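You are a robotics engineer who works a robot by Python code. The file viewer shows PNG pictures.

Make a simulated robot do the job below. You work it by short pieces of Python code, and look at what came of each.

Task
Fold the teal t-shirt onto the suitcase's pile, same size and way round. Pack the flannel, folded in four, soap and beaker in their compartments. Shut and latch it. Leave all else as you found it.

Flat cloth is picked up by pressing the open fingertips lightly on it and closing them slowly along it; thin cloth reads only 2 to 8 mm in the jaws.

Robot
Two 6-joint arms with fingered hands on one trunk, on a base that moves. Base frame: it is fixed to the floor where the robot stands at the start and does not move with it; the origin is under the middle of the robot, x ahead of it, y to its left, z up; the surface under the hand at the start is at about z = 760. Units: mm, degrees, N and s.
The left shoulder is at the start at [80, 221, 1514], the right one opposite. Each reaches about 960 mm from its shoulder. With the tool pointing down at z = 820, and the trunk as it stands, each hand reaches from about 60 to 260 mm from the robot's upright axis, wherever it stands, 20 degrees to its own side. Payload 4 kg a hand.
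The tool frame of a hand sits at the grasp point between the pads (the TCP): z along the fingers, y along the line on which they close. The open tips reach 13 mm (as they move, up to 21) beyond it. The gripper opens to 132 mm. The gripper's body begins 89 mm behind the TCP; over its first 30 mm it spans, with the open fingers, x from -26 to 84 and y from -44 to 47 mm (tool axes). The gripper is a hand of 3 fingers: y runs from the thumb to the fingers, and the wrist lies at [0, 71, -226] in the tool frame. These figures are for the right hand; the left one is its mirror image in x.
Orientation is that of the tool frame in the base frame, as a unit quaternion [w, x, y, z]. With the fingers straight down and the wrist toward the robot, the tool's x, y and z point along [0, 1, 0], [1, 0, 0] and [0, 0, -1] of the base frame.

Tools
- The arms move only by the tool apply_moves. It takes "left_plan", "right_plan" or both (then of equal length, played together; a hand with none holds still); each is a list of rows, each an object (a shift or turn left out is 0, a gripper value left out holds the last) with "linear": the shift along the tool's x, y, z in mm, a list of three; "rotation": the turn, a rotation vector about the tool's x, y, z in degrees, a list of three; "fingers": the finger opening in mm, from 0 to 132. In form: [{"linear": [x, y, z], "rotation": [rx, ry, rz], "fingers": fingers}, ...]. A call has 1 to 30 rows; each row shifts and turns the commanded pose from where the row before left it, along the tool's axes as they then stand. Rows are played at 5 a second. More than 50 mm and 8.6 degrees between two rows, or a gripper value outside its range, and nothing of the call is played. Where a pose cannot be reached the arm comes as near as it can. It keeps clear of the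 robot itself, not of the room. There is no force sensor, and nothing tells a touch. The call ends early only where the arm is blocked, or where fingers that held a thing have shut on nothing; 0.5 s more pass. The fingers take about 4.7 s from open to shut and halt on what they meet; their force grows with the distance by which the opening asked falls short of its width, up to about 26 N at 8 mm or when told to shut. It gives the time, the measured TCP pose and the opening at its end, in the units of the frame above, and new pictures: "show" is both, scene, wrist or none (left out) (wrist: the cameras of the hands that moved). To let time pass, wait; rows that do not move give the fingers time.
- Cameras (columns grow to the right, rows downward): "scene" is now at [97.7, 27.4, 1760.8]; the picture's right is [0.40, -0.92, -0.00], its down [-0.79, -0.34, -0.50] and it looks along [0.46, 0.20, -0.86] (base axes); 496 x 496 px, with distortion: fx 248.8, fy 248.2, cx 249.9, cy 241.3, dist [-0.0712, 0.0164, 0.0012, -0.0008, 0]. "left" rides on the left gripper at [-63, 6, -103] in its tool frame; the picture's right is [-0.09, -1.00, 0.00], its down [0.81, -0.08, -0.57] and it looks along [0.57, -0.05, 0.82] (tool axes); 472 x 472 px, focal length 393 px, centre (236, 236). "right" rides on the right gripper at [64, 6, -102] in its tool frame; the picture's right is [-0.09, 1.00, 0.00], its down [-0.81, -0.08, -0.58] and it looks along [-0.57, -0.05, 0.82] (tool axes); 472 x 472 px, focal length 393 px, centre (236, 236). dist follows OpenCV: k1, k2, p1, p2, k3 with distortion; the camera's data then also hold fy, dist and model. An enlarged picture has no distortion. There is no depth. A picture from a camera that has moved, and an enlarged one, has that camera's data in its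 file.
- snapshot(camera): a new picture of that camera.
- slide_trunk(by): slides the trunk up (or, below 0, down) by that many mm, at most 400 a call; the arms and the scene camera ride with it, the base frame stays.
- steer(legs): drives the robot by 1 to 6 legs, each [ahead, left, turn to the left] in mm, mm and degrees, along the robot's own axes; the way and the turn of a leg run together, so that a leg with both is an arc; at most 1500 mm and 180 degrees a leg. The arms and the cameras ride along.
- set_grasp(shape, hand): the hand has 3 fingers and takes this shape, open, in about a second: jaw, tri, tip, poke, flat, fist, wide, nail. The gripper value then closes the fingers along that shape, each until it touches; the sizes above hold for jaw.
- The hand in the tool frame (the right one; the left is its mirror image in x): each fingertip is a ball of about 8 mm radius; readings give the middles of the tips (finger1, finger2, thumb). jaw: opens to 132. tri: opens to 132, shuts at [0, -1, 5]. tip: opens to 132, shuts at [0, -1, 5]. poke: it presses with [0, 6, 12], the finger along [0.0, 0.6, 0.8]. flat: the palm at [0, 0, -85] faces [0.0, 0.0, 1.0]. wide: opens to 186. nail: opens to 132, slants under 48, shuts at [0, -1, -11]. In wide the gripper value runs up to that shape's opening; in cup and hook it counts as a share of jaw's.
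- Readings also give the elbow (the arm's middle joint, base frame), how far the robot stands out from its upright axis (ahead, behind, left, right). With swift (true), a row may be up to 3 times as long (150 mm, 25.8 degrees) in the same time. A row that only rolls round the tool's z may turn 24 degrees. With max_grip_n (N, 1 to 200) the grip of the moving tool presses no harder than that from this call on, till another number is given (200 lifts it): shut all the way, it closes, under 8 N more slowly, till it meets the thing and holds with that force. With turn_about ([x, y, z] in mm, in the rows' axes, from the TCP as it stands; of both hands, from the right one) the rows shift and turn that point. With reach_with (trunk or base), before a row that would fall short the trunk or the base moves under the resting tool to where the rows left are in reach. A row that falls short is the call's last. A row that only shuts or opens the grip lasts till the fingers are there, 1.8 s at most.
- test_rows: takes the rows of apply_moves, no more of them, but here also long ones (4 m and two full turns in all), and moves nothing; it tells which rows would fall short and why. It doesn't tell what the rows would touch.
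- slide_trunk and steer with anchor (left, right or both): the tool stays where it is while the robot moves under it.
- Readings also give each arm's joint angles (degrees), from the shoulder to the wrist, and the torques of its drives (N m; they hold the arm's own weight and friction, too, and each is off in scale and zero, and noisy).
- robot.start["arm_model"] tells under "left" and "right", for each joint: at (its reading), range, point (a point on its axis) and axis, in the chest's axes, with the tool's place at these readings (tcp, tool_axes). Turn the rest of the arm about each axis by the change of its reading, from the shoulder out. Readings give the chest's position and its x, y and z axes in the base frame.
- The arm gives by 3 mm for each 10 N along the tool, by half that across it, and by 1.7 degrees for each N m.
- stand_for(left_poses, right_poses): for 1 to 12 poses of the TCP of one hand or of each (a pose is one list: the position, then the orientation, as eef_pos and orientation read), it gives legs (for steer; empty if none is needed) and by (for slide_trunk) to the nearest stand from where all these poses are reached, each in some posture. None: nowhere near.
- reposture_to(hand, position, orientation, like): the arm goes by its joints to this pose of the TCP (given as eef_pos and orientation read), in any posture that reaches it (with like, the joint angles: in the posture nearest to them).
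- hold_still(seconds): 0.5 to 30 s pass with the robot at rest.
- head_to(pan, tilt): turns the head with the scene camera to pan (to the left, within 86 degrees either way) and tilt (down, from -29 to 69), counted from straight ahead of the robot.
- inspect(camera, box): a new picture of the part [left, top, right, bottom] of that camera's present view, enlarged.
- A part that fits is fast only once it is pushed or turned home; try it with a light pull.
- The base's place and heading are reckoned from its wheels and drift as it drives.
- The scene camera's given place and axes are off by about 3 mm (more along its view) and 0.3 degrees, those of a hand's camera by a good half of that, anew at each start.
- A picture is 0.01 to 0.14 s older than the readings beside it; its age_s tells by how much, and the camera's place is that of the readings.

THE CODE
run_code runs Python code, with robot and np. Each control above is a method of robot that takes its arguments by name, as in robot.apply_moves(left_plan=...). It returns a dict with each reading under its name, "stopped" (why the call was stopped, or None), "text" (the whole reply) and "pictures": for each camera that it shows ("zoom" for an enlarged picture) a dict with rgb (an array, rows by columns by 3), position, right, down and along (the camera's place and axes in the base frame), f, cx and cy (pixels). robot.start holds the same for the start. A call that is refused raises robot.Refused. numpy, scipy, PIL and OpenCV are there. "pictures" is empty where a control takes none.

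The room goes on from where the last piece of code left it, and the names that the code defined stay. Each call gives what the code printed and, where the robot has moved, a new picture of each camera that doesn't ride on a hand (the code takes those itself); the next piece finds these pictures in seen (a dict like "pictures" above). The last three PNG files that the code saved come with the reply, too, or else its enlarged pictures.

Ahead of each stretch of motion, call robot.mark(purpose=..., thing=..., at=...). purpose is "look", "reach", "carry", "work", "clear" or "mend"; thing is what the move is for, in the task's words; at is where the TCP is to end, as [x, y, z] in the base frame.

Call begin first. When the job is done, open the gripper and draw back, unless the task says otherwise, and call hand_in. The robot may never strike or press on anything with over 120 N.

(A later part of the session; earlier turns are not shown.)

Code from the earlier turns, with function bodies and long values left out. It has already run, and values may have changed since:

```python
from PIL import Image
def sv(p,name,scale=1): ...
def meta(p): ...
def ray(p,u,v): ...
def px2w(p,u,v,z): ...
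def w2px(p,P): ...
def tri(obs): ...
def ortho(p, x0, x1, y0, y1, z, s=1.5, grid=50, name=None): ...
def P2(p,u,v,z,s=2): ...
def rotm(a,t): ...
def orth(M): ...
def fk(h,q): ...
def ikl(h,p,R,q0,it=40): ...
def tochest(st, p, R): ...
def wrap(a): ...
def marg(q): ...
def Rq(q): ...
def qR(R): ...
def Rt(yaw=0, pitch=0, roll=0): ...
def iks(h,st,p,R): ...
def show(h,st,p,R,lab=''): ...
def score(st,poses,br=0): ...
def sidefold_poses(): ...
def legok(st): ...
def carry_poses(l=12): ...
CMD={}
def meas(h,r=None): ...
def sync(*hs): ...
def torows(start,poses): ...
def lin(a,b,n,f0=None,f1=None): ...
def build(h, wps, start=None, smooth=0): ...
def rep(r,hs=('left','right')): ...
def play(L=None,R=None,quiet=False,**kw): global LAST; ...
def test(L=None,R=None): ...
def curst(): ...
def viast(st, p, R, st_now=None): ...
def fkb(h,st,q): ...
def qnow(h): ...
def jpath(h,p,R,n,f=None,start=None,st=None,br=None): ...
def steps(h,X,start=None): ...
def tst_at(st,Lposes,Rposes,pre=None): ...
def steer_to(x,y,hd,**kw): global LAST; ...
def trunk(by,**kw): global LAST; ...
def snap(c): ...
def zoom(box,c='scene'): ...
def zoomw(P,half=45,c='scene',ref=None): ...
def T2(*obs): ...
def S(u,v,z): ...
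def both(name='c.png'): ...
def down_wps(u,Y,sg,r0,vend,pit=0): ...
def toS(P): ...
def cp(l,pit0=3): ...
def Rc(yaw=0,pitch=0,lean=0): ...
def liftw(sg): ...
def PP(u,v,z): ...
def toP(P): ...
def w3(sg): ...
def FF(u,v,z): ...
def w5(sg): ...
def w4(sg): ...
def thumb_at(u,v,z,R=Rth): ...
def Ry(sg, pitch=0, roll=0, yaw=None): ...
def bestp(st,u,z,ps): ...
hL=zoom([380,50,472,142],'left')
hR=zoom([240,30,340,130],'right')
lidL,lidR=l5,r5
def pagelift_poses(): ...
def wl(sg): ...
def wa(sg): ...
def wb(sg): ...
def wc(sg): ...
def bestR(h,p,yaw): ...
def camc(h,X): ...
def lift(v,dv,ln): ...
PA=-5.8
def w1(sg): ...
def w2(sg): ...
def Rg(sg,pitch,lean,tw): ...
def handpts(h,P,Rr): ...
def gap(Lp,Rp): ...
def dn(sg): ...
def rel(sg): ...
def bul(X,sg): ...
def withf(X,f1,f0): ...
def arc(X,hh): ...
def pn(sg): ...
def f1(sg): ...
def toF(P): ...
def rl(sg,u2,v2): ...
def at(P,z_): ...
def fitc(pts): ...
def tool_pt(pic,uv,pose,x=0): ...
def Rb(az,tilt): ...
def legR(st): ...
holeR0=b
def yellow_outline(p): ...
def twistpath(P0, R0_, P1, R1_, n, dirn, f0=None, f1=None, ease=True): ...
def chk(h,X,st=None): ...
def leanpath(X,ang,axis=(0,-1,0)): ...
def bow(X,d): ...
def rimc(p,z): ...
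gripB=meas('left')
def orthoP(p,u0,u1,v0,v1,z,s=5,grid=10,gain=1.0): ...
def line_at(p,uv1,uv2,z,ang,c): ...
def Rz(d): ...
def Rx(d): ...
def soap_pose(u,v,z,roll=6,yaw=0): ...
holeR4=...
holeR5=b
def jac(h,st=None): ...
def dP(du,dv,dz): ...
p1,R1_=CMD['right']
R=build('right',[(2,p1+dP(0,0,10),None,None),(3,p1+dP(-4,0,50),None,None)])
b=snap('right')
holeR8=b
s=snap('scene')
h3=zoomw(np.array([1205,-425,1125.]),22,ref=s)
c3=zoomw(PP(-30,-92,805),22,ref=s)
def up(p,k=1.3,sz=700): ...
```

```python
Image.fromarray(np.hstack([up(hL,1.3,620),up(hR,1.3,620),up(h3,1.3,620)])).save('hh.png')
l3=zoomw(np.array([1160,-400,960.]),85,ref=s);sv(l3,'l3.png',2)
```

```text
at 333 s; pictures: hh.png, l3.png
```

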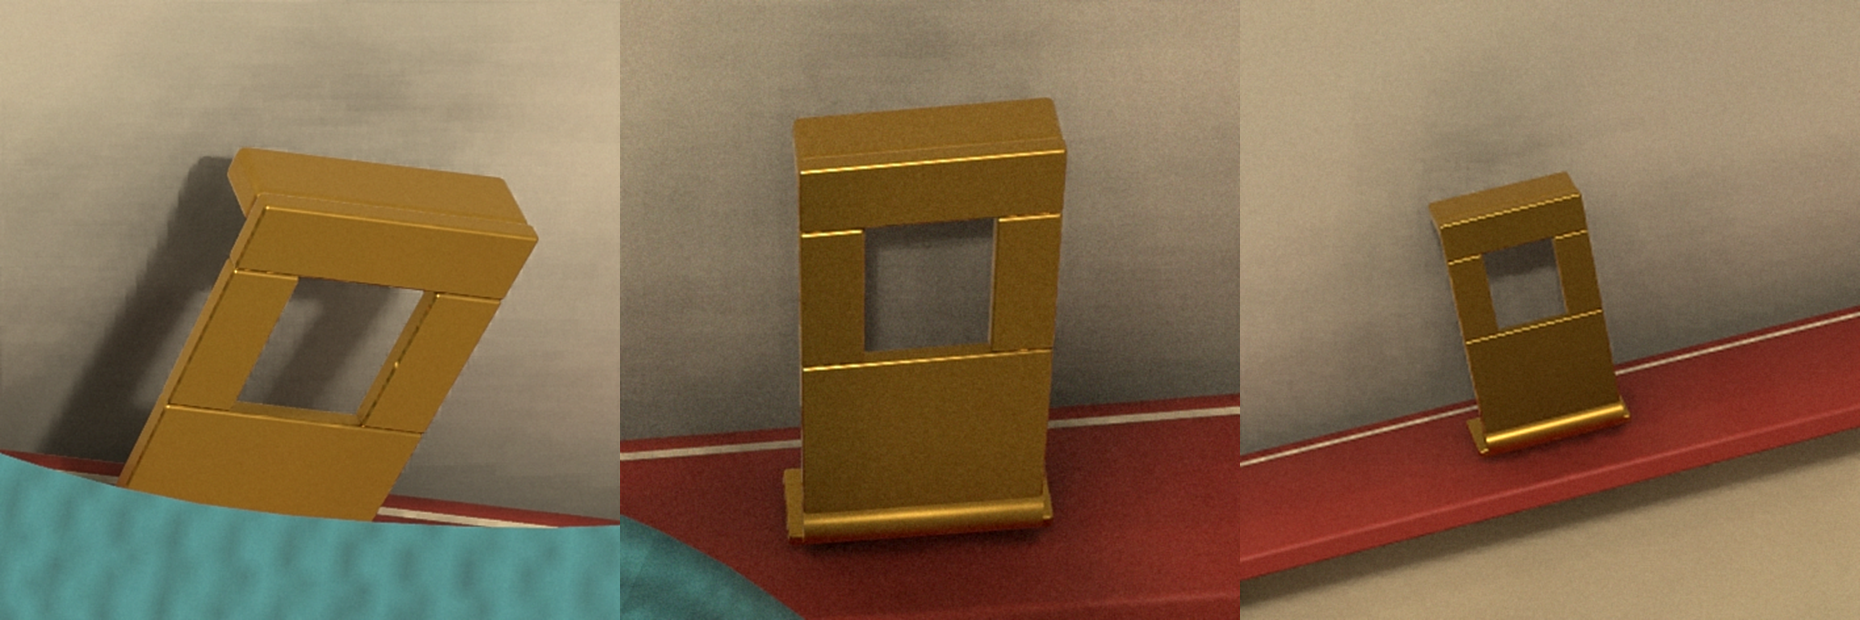

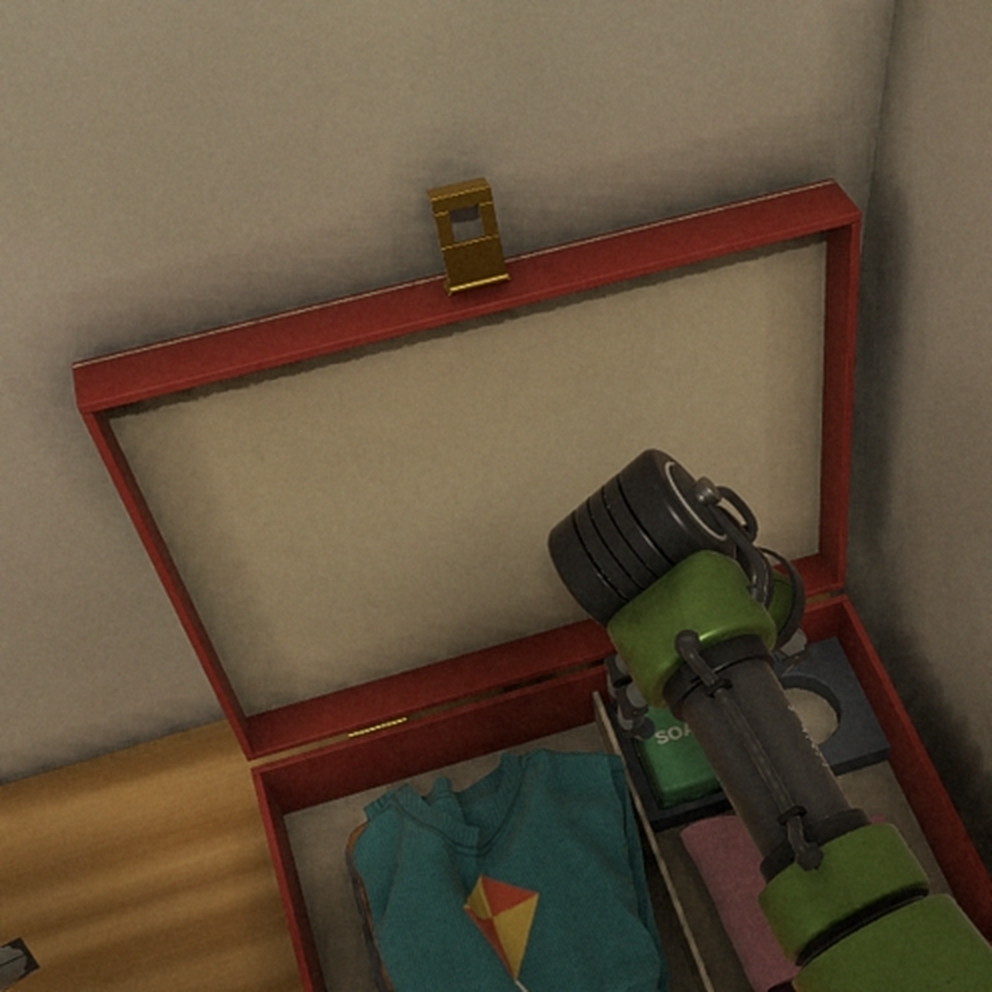

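```python
def px(p,u,v,sz): 
    k=p['rgb'].shape[0]/sz;return (p,(u+.5)*k-.5,(v+.5)*k-.5)
def PV(X): return np.round([*toP(X),X[2]],1)
obs=dict(endL=((266,207),(181,173),(200,226)),endR=((537,238),(446,151),(341,194)),lipL=((243,148),(174,119),(189,203)),lipR=((502,178),(432,98),(327,172)),seamL=((166,406),(183,370),(226,343)),seamR=((421,433),(434,349),(363,310)),barL=(None,(184,528),(246,443)),barR=(None,(424,511),(386,409)))
for k,(a_,b_,c_) in obs.items():
    o=[]
    if a_: X,e=tri([px(hL,*a_,620),px(hR,*b_,620)]);o.append((PV(X),np.round(np.abs(e).max(),1)))
    X,e=tri([px(hR,*b_,620),px(h3,*c_,620)]);o.append((PV(X),np.round(np.abs(e).max(),1)))
    print(k,o)
def onv(p,u,v,vv,sz=None):
    q=px(p,u,v,sz) if sz else (p,(u+.5)/2-.5,(v+.5)/2-.5)
    o,d=ray(*q);n=Rz(PA)@np.array([0,1.,0]);t=(PP(0,vv,0)-o)@n/(d@n);return PV(o+t*d)
def onu(p,u,v,uu,sz=None):
    q=px(p,u,v,sz) if sz else (p,(u+.5)/2-.5,(v+.5)/2-.5)
    o,d=ray(*q);n=Rz(PA)@np.array([1.,0,0]);t=(PP(uu,0,0)-o)@n/(d@n);return PV(o+t*d)
print('case BL',PV(P2(l3,251,769,830)),'BR',PV(P2(l3,847,594,830)))
for vv in (125,129):
    print(vv,'lid TL front',onv(l3,80,411,vv),'TL back',onv(l3,73,364,vv),'BL',onv(l3,248,759,vv))
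for vv in (-308,-312):
    print(vv,'lid TR front',onv(l3,861,215,vv),'TR back',onv(l3,834,180,vv),'BR',onv(l3,843,588,vv))
print('wall foot',PV(P2(l3,225,722,759.5)),PV(P2(l3,5,783,759.5)))
# hinge barrel from hand pictures
print('hinge',[PV(T2((holeR4,345,706),(holeR8,366,575))[0]),PV(T2((holeR5,337,783),(holeR8,366,575))[0]),PV(T2((holeR0,1375-944,757),(holeR5,337,783))[0])])
```

```text
endL [(array([ 345.4,  -65.5, 1167.4]), np.float64(2.5)), (array([ 336.7,  -66.3, 1174.7]), np.float64(7.8))]
endR [(array([ 345.4,  -97.1, 1168.1]), np.float64(2.0)), (array([ 354.5, -100.6, 1159.7]), np.float64(11.6))]
lipL [(array([ 357. ,  -65.2, 1164.9]), np.float64(2.8)), (array([ 344.8,  -65.8, 1174.9]), np.float64(8.0))]
lipR [(array([ 358.2,  -96.9, 1164.5]), np.float64(2.1)), (array([ 366.4, -100.2, 1157. ]), np.float64(11.7))]
seamL [(array([ 338.5,  -65.5, 1142.1]), np.float64(2.8)), (array([ 336.5,  -66.9, 1143.7]), np.float64(8.9))]
seamR [(array([ 339.4,  -97.7, 1142.2]), np.float64(2.4)), (array([ 347.5, -100.9, 1133.7]), np.float64(9.6))]
barL [(array([ 332.5,  -66.8, 1118.6]), np.float64(7.7))]
barR [(array([ 337.8, -100.9, 1113.4]), np.float64(10.8))]
case BL [258.1 136.8 830. ] BR [ 258.5 -306.2  830. ]
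125 lid TL front [ 250.7  125.  1173. ] TL back [ 288.7  125.  1167.4] BL [209.8 125.  915.2]
129 lid TL front [ 271.   129.  1154.7] TL back [ 310.4  129.  1148.9] BL [228.5 129.  887.2]
-308 lid TR front [ 318.3 -308.  1113.5] TR back [ 357.7 -308.  1108. ] BR [ 268.8 -308.   823.5]
-312 lid TR front [ 325.8 -312.  1106.7] TR back [ 365.7 -312.  1101.2] BR [ 275.7 -312.   813.2]
wall foot [351.8 157.3 759.5] [353.6 320.8 759.5]
hinge [array([ 256.3, -192.7,  831. ]), array([ 256.2, -192.8,  831. ]), array([ 258.8, -193.2,  829.9])]
at 333 s; pictures: none, as the robot has not moved
```

```python
VL=80
poses=[('left',PP(325,VL,1085),Rc(PA,45,0)),('left',PP(60,VL,1050),Rc(PA,55,0)),('left',PP(-20,VL,875),Rc(PA,65,0)),('left',PP(-50,VL,875),Rc(PA,65,0)),
 ('right',PP(-80,-82,870),Rc(PA+10,40,0)),('right',PP(-65,-82,802),Rc(PA+10,55,0))]
def bodyclear(st,poses):
    m=999
    for h,p,R_ in poses:
        o=iks(h,st,p,R_)
        if not o: return -99
        _,_,pts,_=fk(h,o[0])
        for t in np.linspace(0,1,5):
            q=pts[2]*(1-t)+pts[4]*t;m=min(m,np.hypot(q[0]+8,q[1]+3))
    return m
res=[]
for x in range(300,500,20):
  for y in (-216,-180,-140):
    for hd in (-5,-13):
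      for zt in (1300,1360,1417,1480,1540):
        st=(x,y,hd,zt);res.append((round(score(st,poses),1),round(bodyclear(st,poses)),st))
res.sort(reverse=True);print(res[:14])
print([r_ for r_ in res if r_[2][1:]==(-216,-13,1417)])
for h,p,R_ in poses: show(h,res[0][2],p,R_)
```

```text
[(np.float64(19.8), 230, (360, -216, -13, 1540)), (np.float64(19.8), 217, (380, -216, -5, 1540)), (np.float64(19.5), 226, (380, -216, -13, 1540)), (np.float64(19.4), 224, (360, -180, -13, 1540)), (np.float64(19.4), 213, (400, -216, -5, 1540)), (np.float64(19.1), 203, (420, -216, -5, 1540)), (np.float64(19.1), 202, (400, -180, -5, 1540)), (np.float64(19.0), 217, (380, -180, -13, 1540)), (np.float64(18.9), 235, (340, -216, -13, 1540)), (np.float64(18.7), 209, (380, -140, -13, 1540)), (np.float64(18.6), 212, (400, -180, -13, 1540)), (np.float64(18.6), 195, (420, -180, -5, 1540)), (np.float64(18.3), 184, (420, -140, -5, 1540)), (np.float64(18.2), 182, (440, -180, -5, 1540))]
[(np.float64(0.9), 234, (300, -216, -13, 1417)), (np.float64(0.0), 234, (320, -216, -13, 1417)), (np.float64(-0.8), 233, (340, -216, -13, 1417)), (np.float64(-1.5), 230, (360, -216, -13, 1417)), (np.float64(-2.2), 227, (380, -216, -13, 1417)), (np.float64(-2.7), 219, (400, -216, -13, 1417)), (np.float64(-3.2), 209, (420, -216, -13, 1417)), (np.float64(-4.0), 200, (440, -216, -13, 1417)), (np.float64(-6.1), 185, (460, -216, -13, 1417)), (np.float64(-8.0), 165, (480, -216, -13, 1417))]
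 left [ -8.  43.  53.  -1. -91.  15.] m 24 alt m -15 elbow [ 758. -117. 1294.] wrist [1081. -238. 1294.]
 left [-20.  -4. 113.  -7. -95.  26.] m 20 alt m -9 elbow [ 501.  -23. 1164.] wrist [ 783. -207. 1237.]
 left [-32. -15.  89. -19. -55.  47.] m 51 alt m 3 elbow [ 447.   27. 1169.] wrist [ 673. -196. 1034.]
 left [-36. -19.  91. -20. -56.  53.] m 47 alt m 4 elbow [ 438.   46. 1173.] wrist [ 643. -192. 1034.]
 right [-27. -12.  95.   0. -83.  10.] m 32 alt m -16 elbow [ 354. -457. 1165.] wrist [ 680. -377. 1088.]
 right [-28. -12.  77.  -3. -51.  12.] m 54 alt m -13 elbow [ 355. -458. 1165.] wrist [ 641. -382.  989.]
at 333 s; pictures: none, as the robot has not moved
```

```python
def armpts(h,st,p,R_):
    o=iks(h,st,p,R_)
    if not o: return None
    _,_,pts,_=fk(h,o[0]);Rb_=Rz(st[2]);c=np.array([st[0],st[1],st[3]])+Rb_@np.array([8,3,0]);P=[c+Rb_@q for q in pts]
    out=handpts(h,p,R_)
    out+=[(P[1]*(1-t)+P[2]*t,68) for t in np.linspace(0,1,6)]+[(P[2]*(1-t)+P[3]*t,60) for t in (.5,1)]+[(P[3]*(1-t)+P[4]*t,48) for t in (.25,.5,.75)]
    return out
def armgap(st,Lp,Rp):
    A=armpts('left',st,*Lp[:2]);B=armpts('right',st,*Rp[:2])
    return round(min(np.linalg.norm(a_-b_)-r1-r2 for a_,r1 in A for b_,r2 in B))
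def wallgap(h,st,p,R_):
    A=armpts(h,st,p,R_);return round(min(a_[1]+572+0.075*a_[0]-r1 for a_,r1 in A))
st=curst();BH=PP(197.3,-246.2,0)[:2]
Lins=(at(BH,828),Rb(-35,28));Lup=(at(BH,900),Rb(-35,28))
res=[]
for u in (-40,-80,-120,-160):
  for v in (-150,-200,-240):
    for z_ in (830,870,900):
      if u>-100 and z_<870: continue
      for yaw in (0,25,50,80):
        for pt in (10,25,40):
          for ln in (0,):
            Rr=rotm([0,1,0],np.radians(-pt))@Rc(yaw,0,0);P=PP(u,v,z_)
            sc=score(st,[('right',P,Rr)])
            if sc<12: continue
            g=min(armgap(st,Lins,(P,Rr)),armgap(st,Lup,(P,Rr)));w=wallgap('right',st,P,Rr);bc=bodyclear(st,[('right',P,Rr)])
            res.append((min(g/2,w/2,sc*1.5,(bc-150)/1.2),round(sc),g,w,bc,(u,v,z_,yaw,pt)))
res.sort(reverse=True)
for r_ in res[:14]: print(r_)
```

```text
(np.float64(31.21262188789524), 21, 73, 65, np.float64(235.70366832838724), (-40, -200, 870, 80, 25))
(np.float64(29.968670686805552), 20, 159, 88, np.float64(230.86278501744997), (-120, -200, 830, 25, 40))
(np.float64(29.655102799822515), 20, 176, 74, np.float64(215.59048057771187), (-120, -200, 830, 0, 40))
(np.float64(29.36319006417952), 20, 101, 70, np.float64(233.98260175205425), (-40, -200, 870, 50, 40))
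(28.5, 21, 143, 57, np.float64(228.449419068492), (-120, -240, 830, 50, 25))
(np.float64(28.282812408650997), 19, 112, 93, np.float64(230.19090365759268), (-40, -200, 870, 25, 40))
(27.5, 21, 184, 55, np.float64(219.10250922944485), (-120, -240, 830, 50, 40))
(27.5, 20, 189, 55, np.float64(201.40710579848286), (-120, -240, 830, 25, 40))
(27.5, 20, 137, 55, np.float64(231.60773600195193), (-160, -240, 830, 80, 10))
(27.5, 19, 111, 55, np.float64(234.72030520093887), (-120, -200, 830, 50, 25))
(np.float64(27.273360190762403), 18, 168, 58, np.float64(224.2482545040986), (-160, -240, 830, 50, 25))
(np.float64(27.117541154842627), 18, 173, 58, np.float64(211.51515089317306), (-160, -240, 830, 25, 25))
(27.0, 23, 114, 54, np.float64(233.98766155023472), (-120, -240, 830, 80, 10))
(np.float64(26.81990183759204), 18, 202, 75, np.float64(203.89580054359607), (-160, -200, 830, 0, 40))
at 333 s; pictures: none, as the robot has not moved
```

```python
def fitring(p,pts,z): return fitc([np.r_[toP(P2(p,u,v,z)),0] for u,v in pts])
print('hole R8',fitring(holeR8,[(0,123),(60,126),(120,150),(175,190),(208,235),(221,285),(212,335),(175,375),(110,390),(50,384)],783.5))
cB=gripB[1].T@(np.array([733.3,428.4,759.5])-gripB[0]);print(cB)
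def bk_pose(u,v,z,az=-35):
    Rr=Rb(az,28);return PP(u,v,z)-Rr@cB,Rr
parkP=PP(-40,-200,890);parkR=rotm([0,1,0],np.radians(-40))@Rc(35,0,0)
n=26;nr=14
pR,RR=CMD['right']
Rw=twistpath(pR,RR,parkP,parkR,nr,-1,66,20)
Rw=[(p_+np.array([0,0,28*np.sin(np.pi*(i+1)/nr)]),R_,f_) for i,(p_,R_,f_) in enumerate(Rw)]
R=Rw+[Rw[-1]]*(n-nr)
pB,RB_=bk_pose(197.3,-246.2,800)
pL=CMD['left'][0];L=[]
for k in range(1,n+1):
    t=k/n;s_=np.clip((t-0.05)/0.8,0,1);te=s_*s_*(3-2*s_)
    q=pL*(1-te)+pB*te;q[0]-=25*np.sin(np.pi*te)
    q[2]=np.interp(t,[0,0.2,0.62,0.8,1],[pL[2],935,935,912,pB[2]])
    L.append((q,Rb(10-45*te,28),None))
print(steps('left',L),chk('left',L));print(steps('right',R),chk('right',R))
print([armgap(st,l,r_) for l,r_ in zip(L,R)]);print([wallgap('right',st,*r_[:2]) for r_ in R][:nr],wallgap('left',st,*L[-1][:2]))
print([(*toP(l[0]+l[1]@cB).round().astype(int).tolist(),int((l[0]+l[1]@cB)[2])) for l in L])
r=robot.test_rows(left_plan=torows(CMD['left'],L),right_plan=torows(CMD['right'],R));print(r['text'][:600])
```

```text
hole R8 (array([ 197.1, -245.8]), np.float64(64.5), np.float64(0.5))
[30.1  0.7 57.8]
(np.float64(41.8), np.float64(3.2)) [26, 25, 24, 22, 21, 20, 20, 21, 22, 24, 26, 30, 34, 39, 41, 42, 44, 45, 47, 49, 50, 52, 53, 54, 55, 56]
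(np.float64(19.0), np.float64(4.0)) [18, 16, 13, 12, 10, 9, 9, 9, 9, 10, 12, 14, 17, 16, 16, 16, 16, 16, 16, 16, 16, 16, 16, 16, 16, 16]
[278, 276, 276, 278, 281, 277, 254, 230, 205, 183, 164, 152, 148, 154, 146, 139, 134, 128, 121, 113, 108, 106, 107, 107, 107, 108]
[94, 94, 94, 94, 94, 94, 94, 92, 90, 88, 86, 84, 84, 84] 52
[(111, 328, 844), (111, 326, 850), (111, 317, 856), (111, 301, 862), (112, 280, 868), (112, 252, 869), (113, 221, 869), (115, 186, 869), (117, 148, 869), (121, 108, 869), (125, 68, 869), (131, 26, 869), (138, -15, 869), (147, -55, 869), (155, -93, 869), (164, -128, 869), (173, -161, 865), (181, -189, 860), (188, -212, 855), (193, -230, 850), (196, -242, 844), (197, -246, 835), (197, -246, 826), (197, -246, 817), (197, -246, 808), (197, -246, 800)]
every row is in reach
left fingertips at the last pose, as now bent (base frame): [[1060.0, -539.0, 866.0], [1044.0, -526.0, 854.0], [1010.0, -591.0, 861.0]]
right fingertips at the last pose, as now bent (base frame): [[821.0, -458.0, 902.0], [832.0, -477.0, 911.0], [774.0, -515.0, 864.0]]
at 333 s; pictures: scene
```

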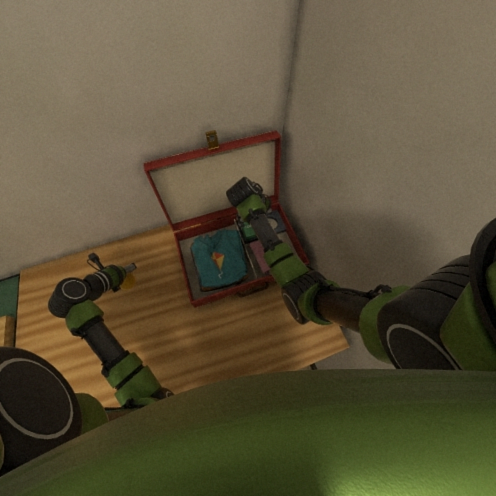

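```python
robot.mark(purpose='carry',thing='beaker',at=[float(v) for v in pB+[0,0,-34]])
play(L,R)
a,b=both('c.png');bkC=a
s=snap('scene');z=zoomw(PP(197,-230,800),30,ref=s);zB1=z;sv(z,'z.png',2)
Image.fromarray(orthoP(a,110,290,-330,-130,785.5,s=5,gain=1.7)).save('o.png')
```

```text
t 338.9 stopped None base [483.7, -216.5, -13.2] chest [481.3, -216.4, 1421.1]
  left [1028.3 -562.3  864. ] err [-0.2 -1.1 -1.2] [0.2 0.  0.2] w 54.9 tips [[-12.0, 35.1, 4.9], [11.5, 36.9, 5.2], [-0.3, -35.9, 4.0]] q [-35.4, 30.8, 0.0, 56.5, 39.3, -57.6, 80.9] tq [0.82, 17.06, -0.62, 8.01, 0.47, 0.34, -0.18]
  right [ 797.8 -491.4  889.3] err [-0.2 -0.5 -0.7] [-0.   0.1 -0.1] w 20.7 tips [[12.4, 17.8, 4.9], [-12.4, 18.4, 4.6], [0.0, -19.3, 4.0]] q [-13.0, -29.8, 0.0, 130.0, -21.7, -94.3, -30.3] tq [-1.04, -0.48, -0.14, 10.5, -0.35, 0.21, 0.31]
at 339 s; pictures: scene, c.png, z.png, o.png
```

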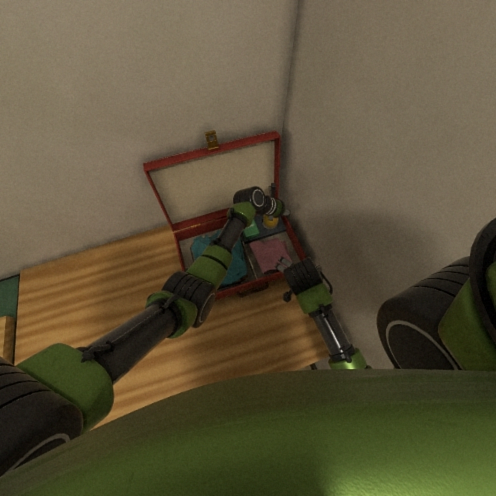

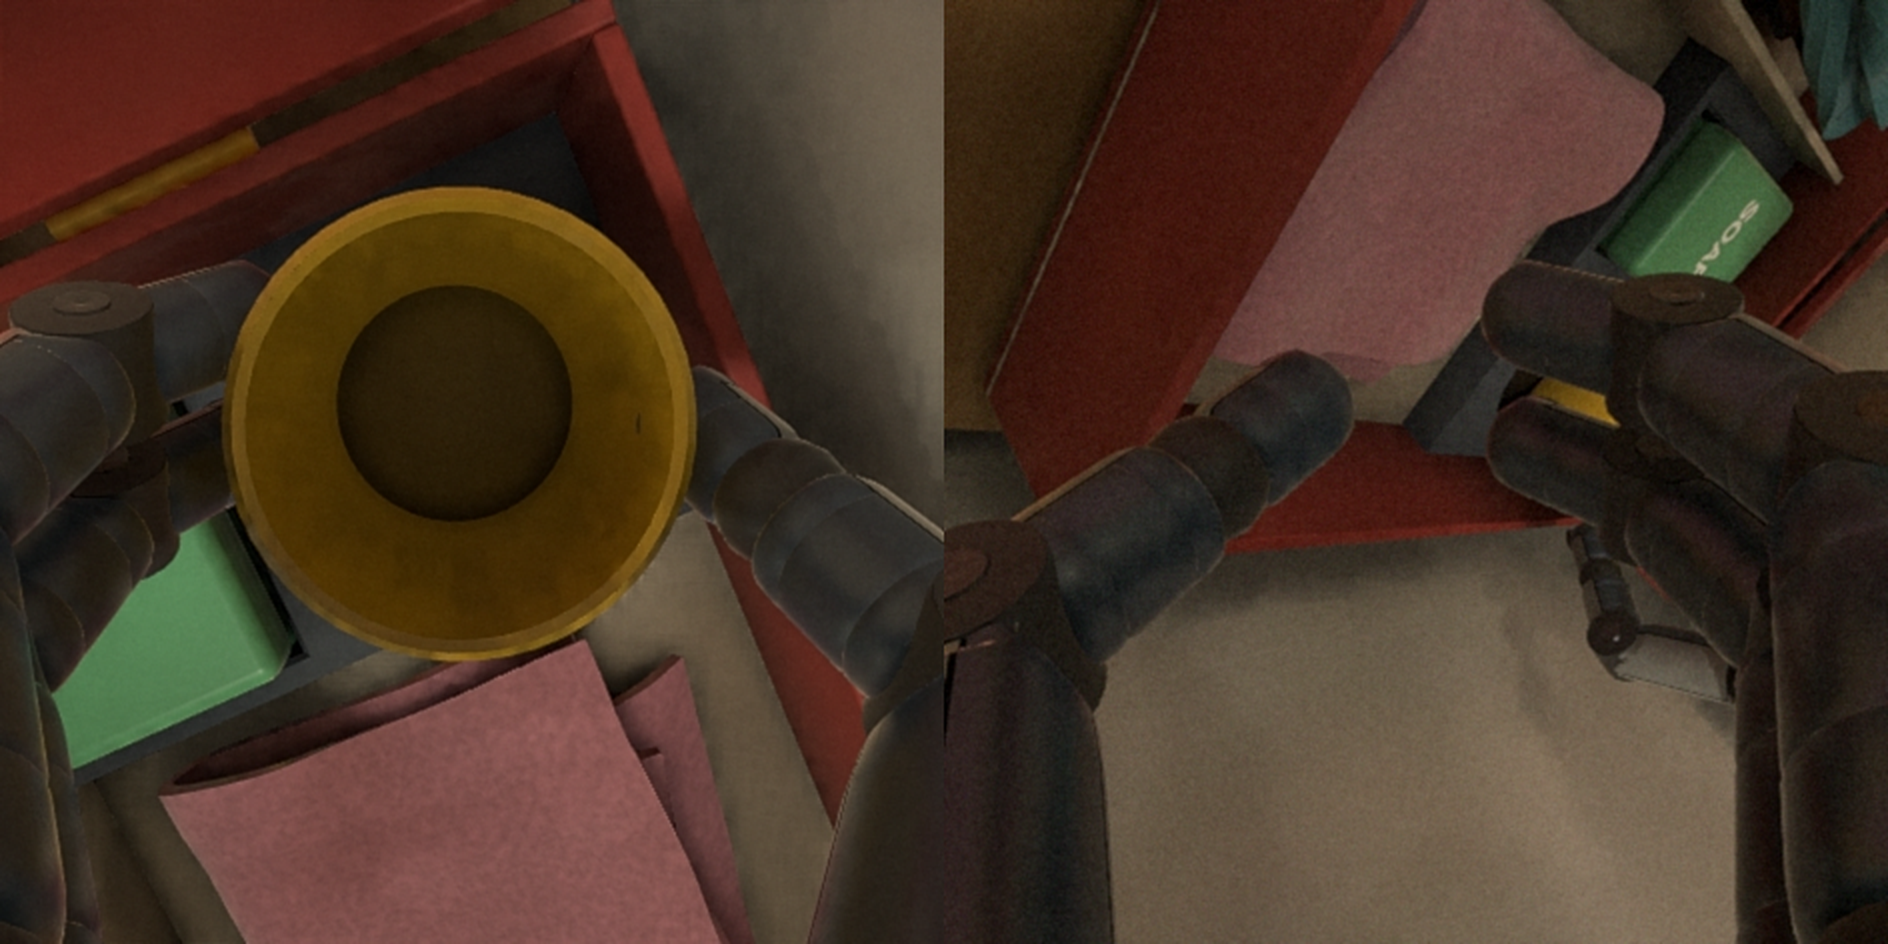

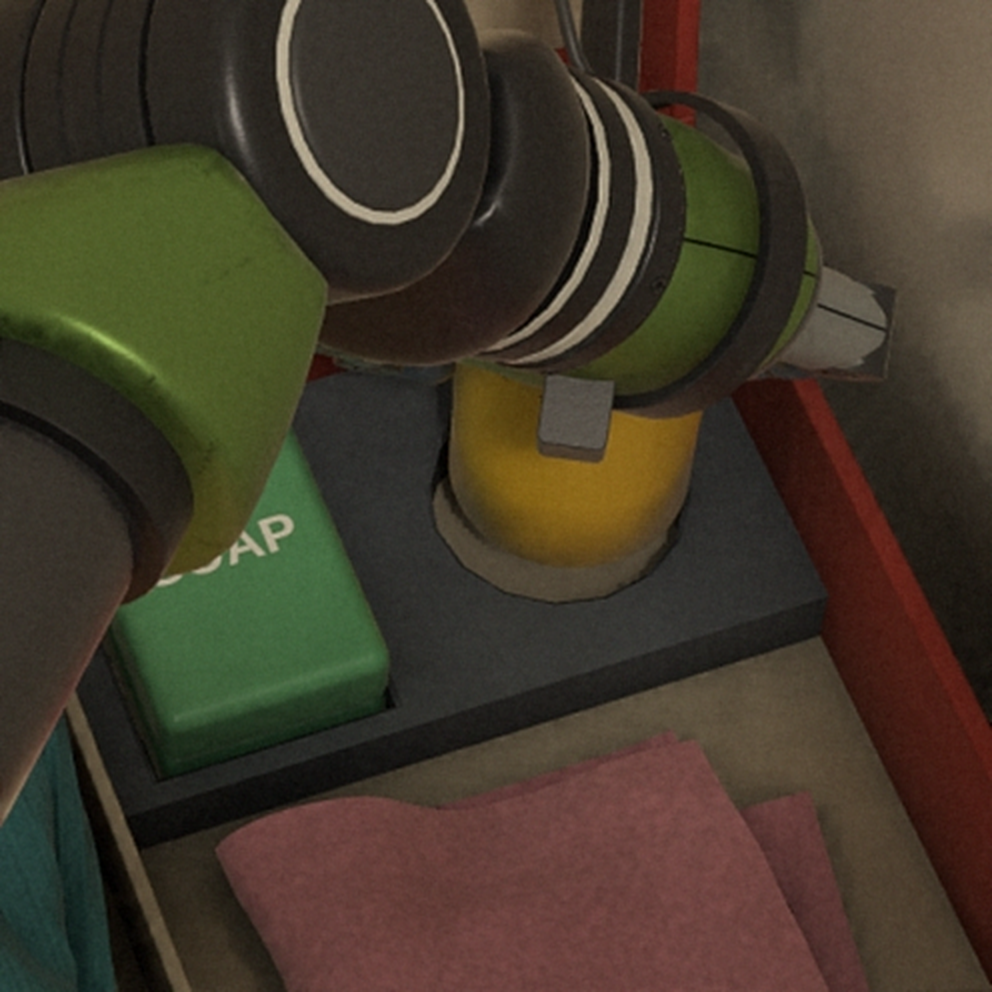

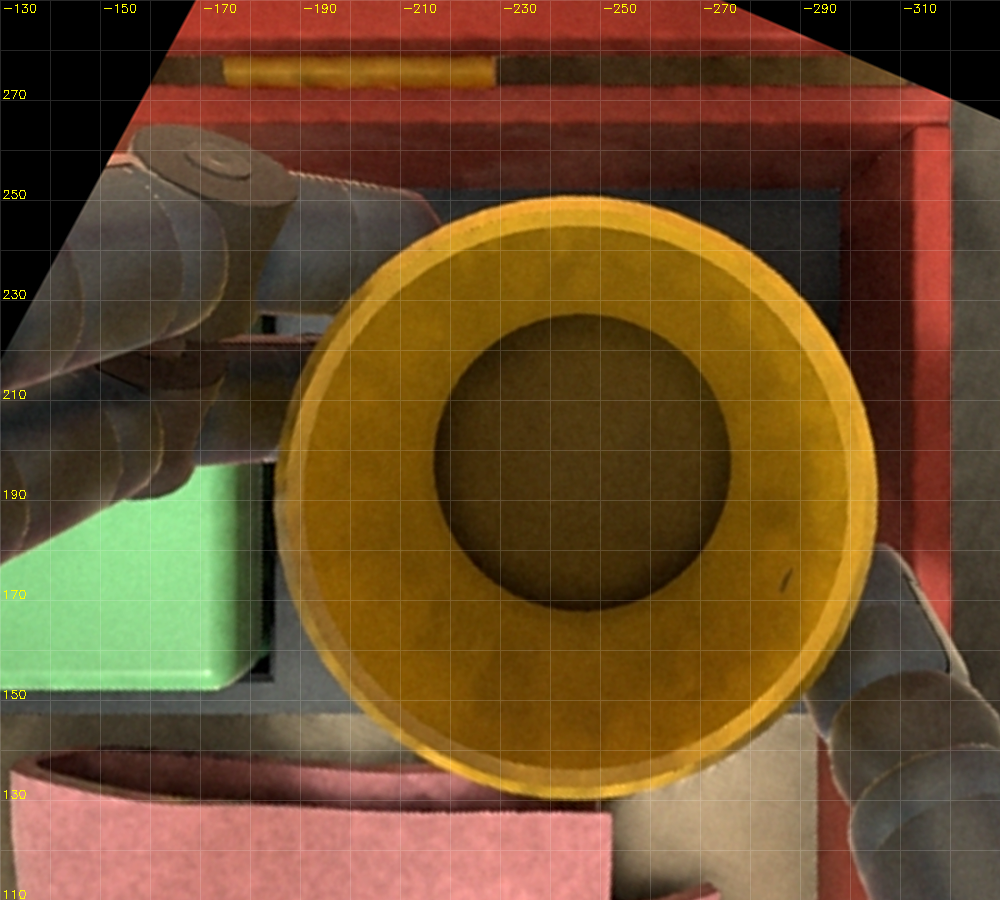

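```python
print(toP(a['position']),a['position'],fitring(a,[(337,404),(455,286),(573,404),(455,522)],807.5))
p1,R1_=CMD['left']
d=dP(0.4,2.0,0)
L=build('left',[(2,p1+d+[0,0,-8],None,None),(5,p1+d+[0,0,-28],None,None),(2,p1+d+[0,0,-32],None,None)])
robot.mark(purpose='carry',thing='beaker',at=[float(v) for v in L[-1][0]])
play(L=L)
s=snap('scene');z=zoomw(PP(197,-230,800),30,ref=s);zB2=z;sv(z,'z.png',2)
```

```text
[ 206.3 -246.3] [1038.4 -561.9  984.8] (array([ 198.1, -246.6]), np.float64(53.0), np.float64(0.0))
t 341.6 stopped None base [483.7, -216.5, -13.2] chest [481.1, -216.5, 1421.1]
  left [1029.5 -559.5  832.7] err [ 0.4 -0.3 -0.5] [ 0.  -0.   0.2] w 54.9 tips [[-12.0, 35.1, 4.9], [11.5, 36.9, 5.2], [-0.3, -35.9, 4.0]] q [-35.1, 32.0, 0.0, 49.1, 42.3, -53.0, 75.6] tq [1.93, 13.98, -0.6, 6.1, 0.1, -0.22, -0.04]
at 342 s; pictures: scene, z.png
```

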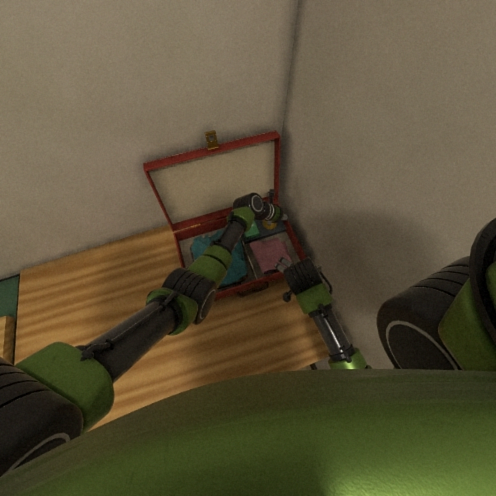

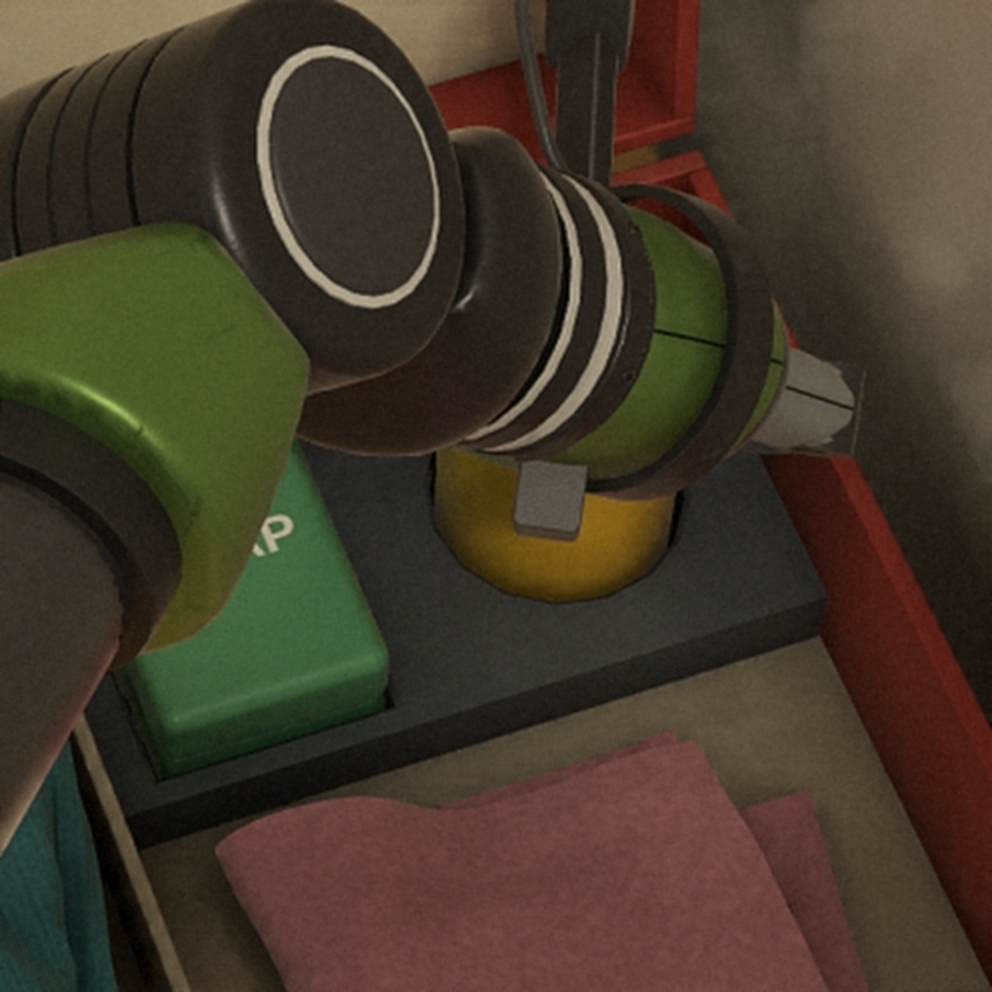

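```python
p1,R1_=CMD['left']
L=build('left',[(2,p1+[0,0,0.5],None,66),(2,None,None,75),(1,None,None,75),(2,p1+[0,0,16],None,75),(3,p1+dP(-6,4,60),None,75)])
robot.mark(purpose='clear',thing='beaker',at=[float(v) for v in L[-1][0]])
play(L=L)
a=snap('left');bkD=a;sv(a,'l.png',2)
s=snap('scene');z=zoomw(PP(197,-230,800),30,ref=s);zB3=z;sv(z,'z.png',2)
```

```text
t 345.1 stopped None base [483.7, -216.5, -13.2] chest [481.3, -216.3, 1421.1]
  left [1023.5 -553.8  891.9] err [-0.1  0.8 -1.3] [0.2 0.  0.2] w 74.3 tips [[-11.7, 44.7, 4.8], [11.8, 45.4, 5.9], [-0.6, -46.0, 4.8]] q [-35.2, 28.3, 0.0, 65.3, 37.2, -62.6, 85.2] tq [0.83, 16.35, -0.91, 7.58, 0.42, 0.29, -0.22]
at 345 s; pictures: scene, l.png, z.png
```

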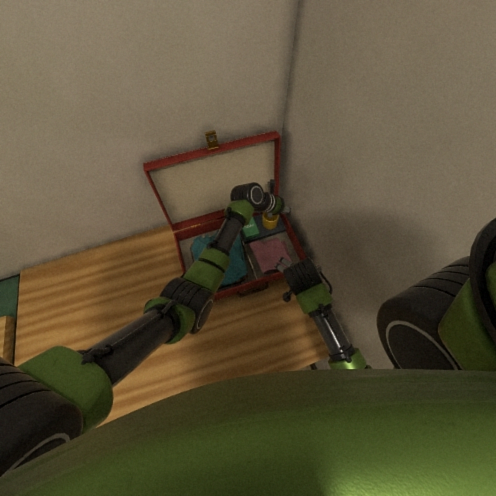

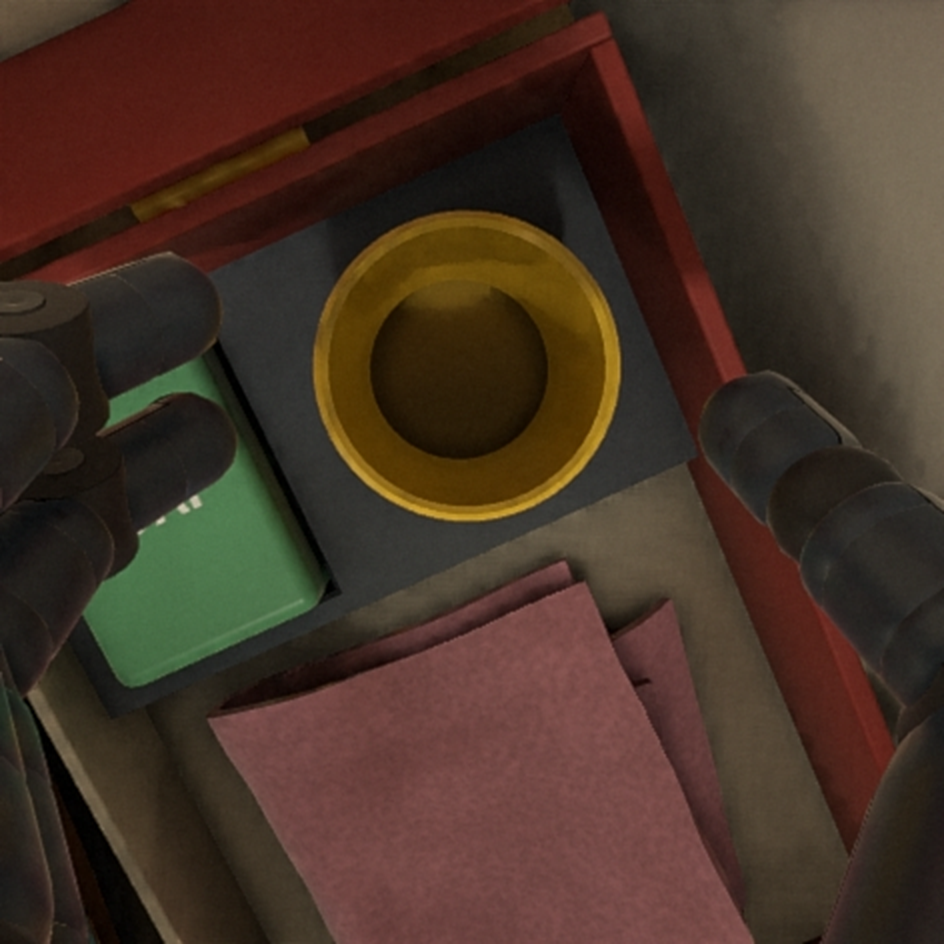

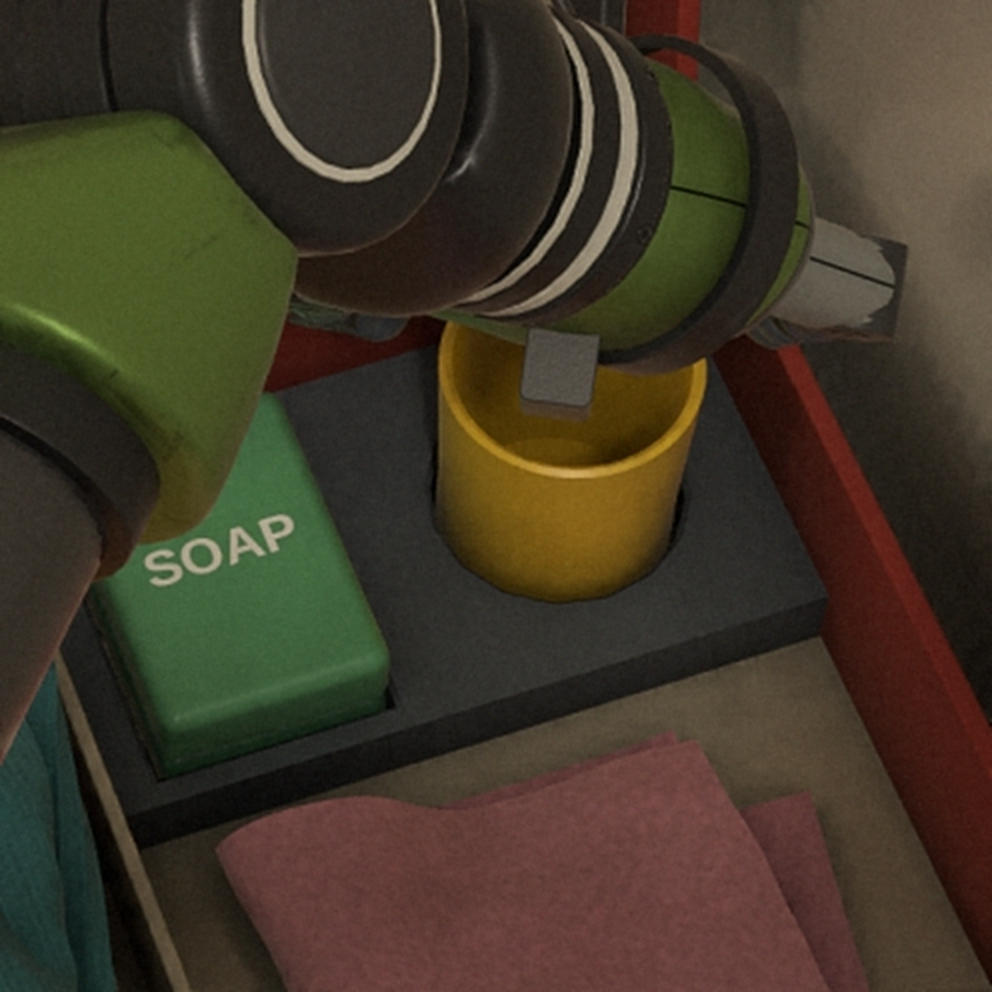

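```python
for z_ in (843,846,849): print(z_,fitring(bkD,[(313,365),(467,210),(621,365),(467,521)],z_))
ST3=(380,-214,-9,1540)
print([round(legR((483.7+(380-483.7)*t,-216.5+2.5*t,-13.2+4.2*t))) for t in np.linspace(0,1,6)],round(score(ST3,poses)))
robot.mark(purpose='reach',thing='suitcase lid',at=[float(v) for v in PP(325,VL,1085)])
trunk(122)
steer_to(*ST3[:3])
print(PV(CMD['left'][0]),PV(CMD['right'][0]))
a,b=both('c.png')
s=snap('scene');l4=zoomw(np.array([1060,-400,930.]),100,ref=s);sv(l4,'l4.png',2)
```

```text
843 (array([ 198.8, -244.3]), np.float64(66.1), np.float64(0.0))
846 (array([ 198.9, -244.2]), np.float64(64.8), np.float64(0.0))
849 (array([ 198.9, -244.1]), np.float64(63.7), np.float64(0.0))
[31, 29, 28, 27, 26, 26] 20
t 347.2 stopped None base [483.7, -216.5, -13.2] chest [481.5, -216.6, 1543.5]
  left [1023.9 -553.9 1013.2] err [0. 0. 0.] [0. 0. 0.] w 74.3 tips [[-11.7, 44.7, 4.8], [11.8, 45.4, 5.9], [-0.6, -46.0, 4.8]] q [-35.2, 28.3, 0.0, 65.1, 37.2, -62.5, 85.1] tq [0.96, 15.4, -0.92, 7.97, 0.37, 0.26, -0.12]
  right [ 797.8 -491.6 1010.1] err [0. 0. 0.] [0. 0. 0.] w 20.7 tips [[12.4, 17.8, 4.9], [-12.4, 18.4, 4.6], [0.0, -19.3, 4.0]] q [-12.9, -29.8, 0.0, 129.8, -21.7, -94.1, -30.3] tq [-0.58, -0.18, 0.05, 11.13, -0.21, 0.2, 0.17]
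t 349.3 stopped None base [375.6, -211.0, -9.1] chest [380.9, -213.6, 1543.5]
  left [ 946.8 -509.1 1012.6] err [0. 0. 0.] [0. 0. 0.] w 74.5 tips [[-11.7, 44.7, 4.8], [11.8, 45.4, 5.9], [-0.6, -46.0, 4.8]] q [-35.1, 28.4, 0.0, 65.0, 37.3, -62.5, 85.0] tq [0.11, 15.49, -0.59, 7.87, 0.42, 0.23, -0.12]
  right [ 716.9 -463.6 1009.9] err [0. 0. 0.] [0. 0. 0.] w 20.7 tips [[12.4, 17.8, 4.9], [-12.4, 18.4, 4.6], [0.0, -19.3, 4.0]] q [-12.9, -29.7, 0.0, 129.8, -21.5, -94.0, -30.2] tq [-1.08, -1.77, 0.0, 10.93, -0.28, 0.34, 0.28]
[ 109.9 -203.  1012.6] [-123.4 -181.  1009.9]
at 349 s; pictures: scene, c.png, l4.png
```

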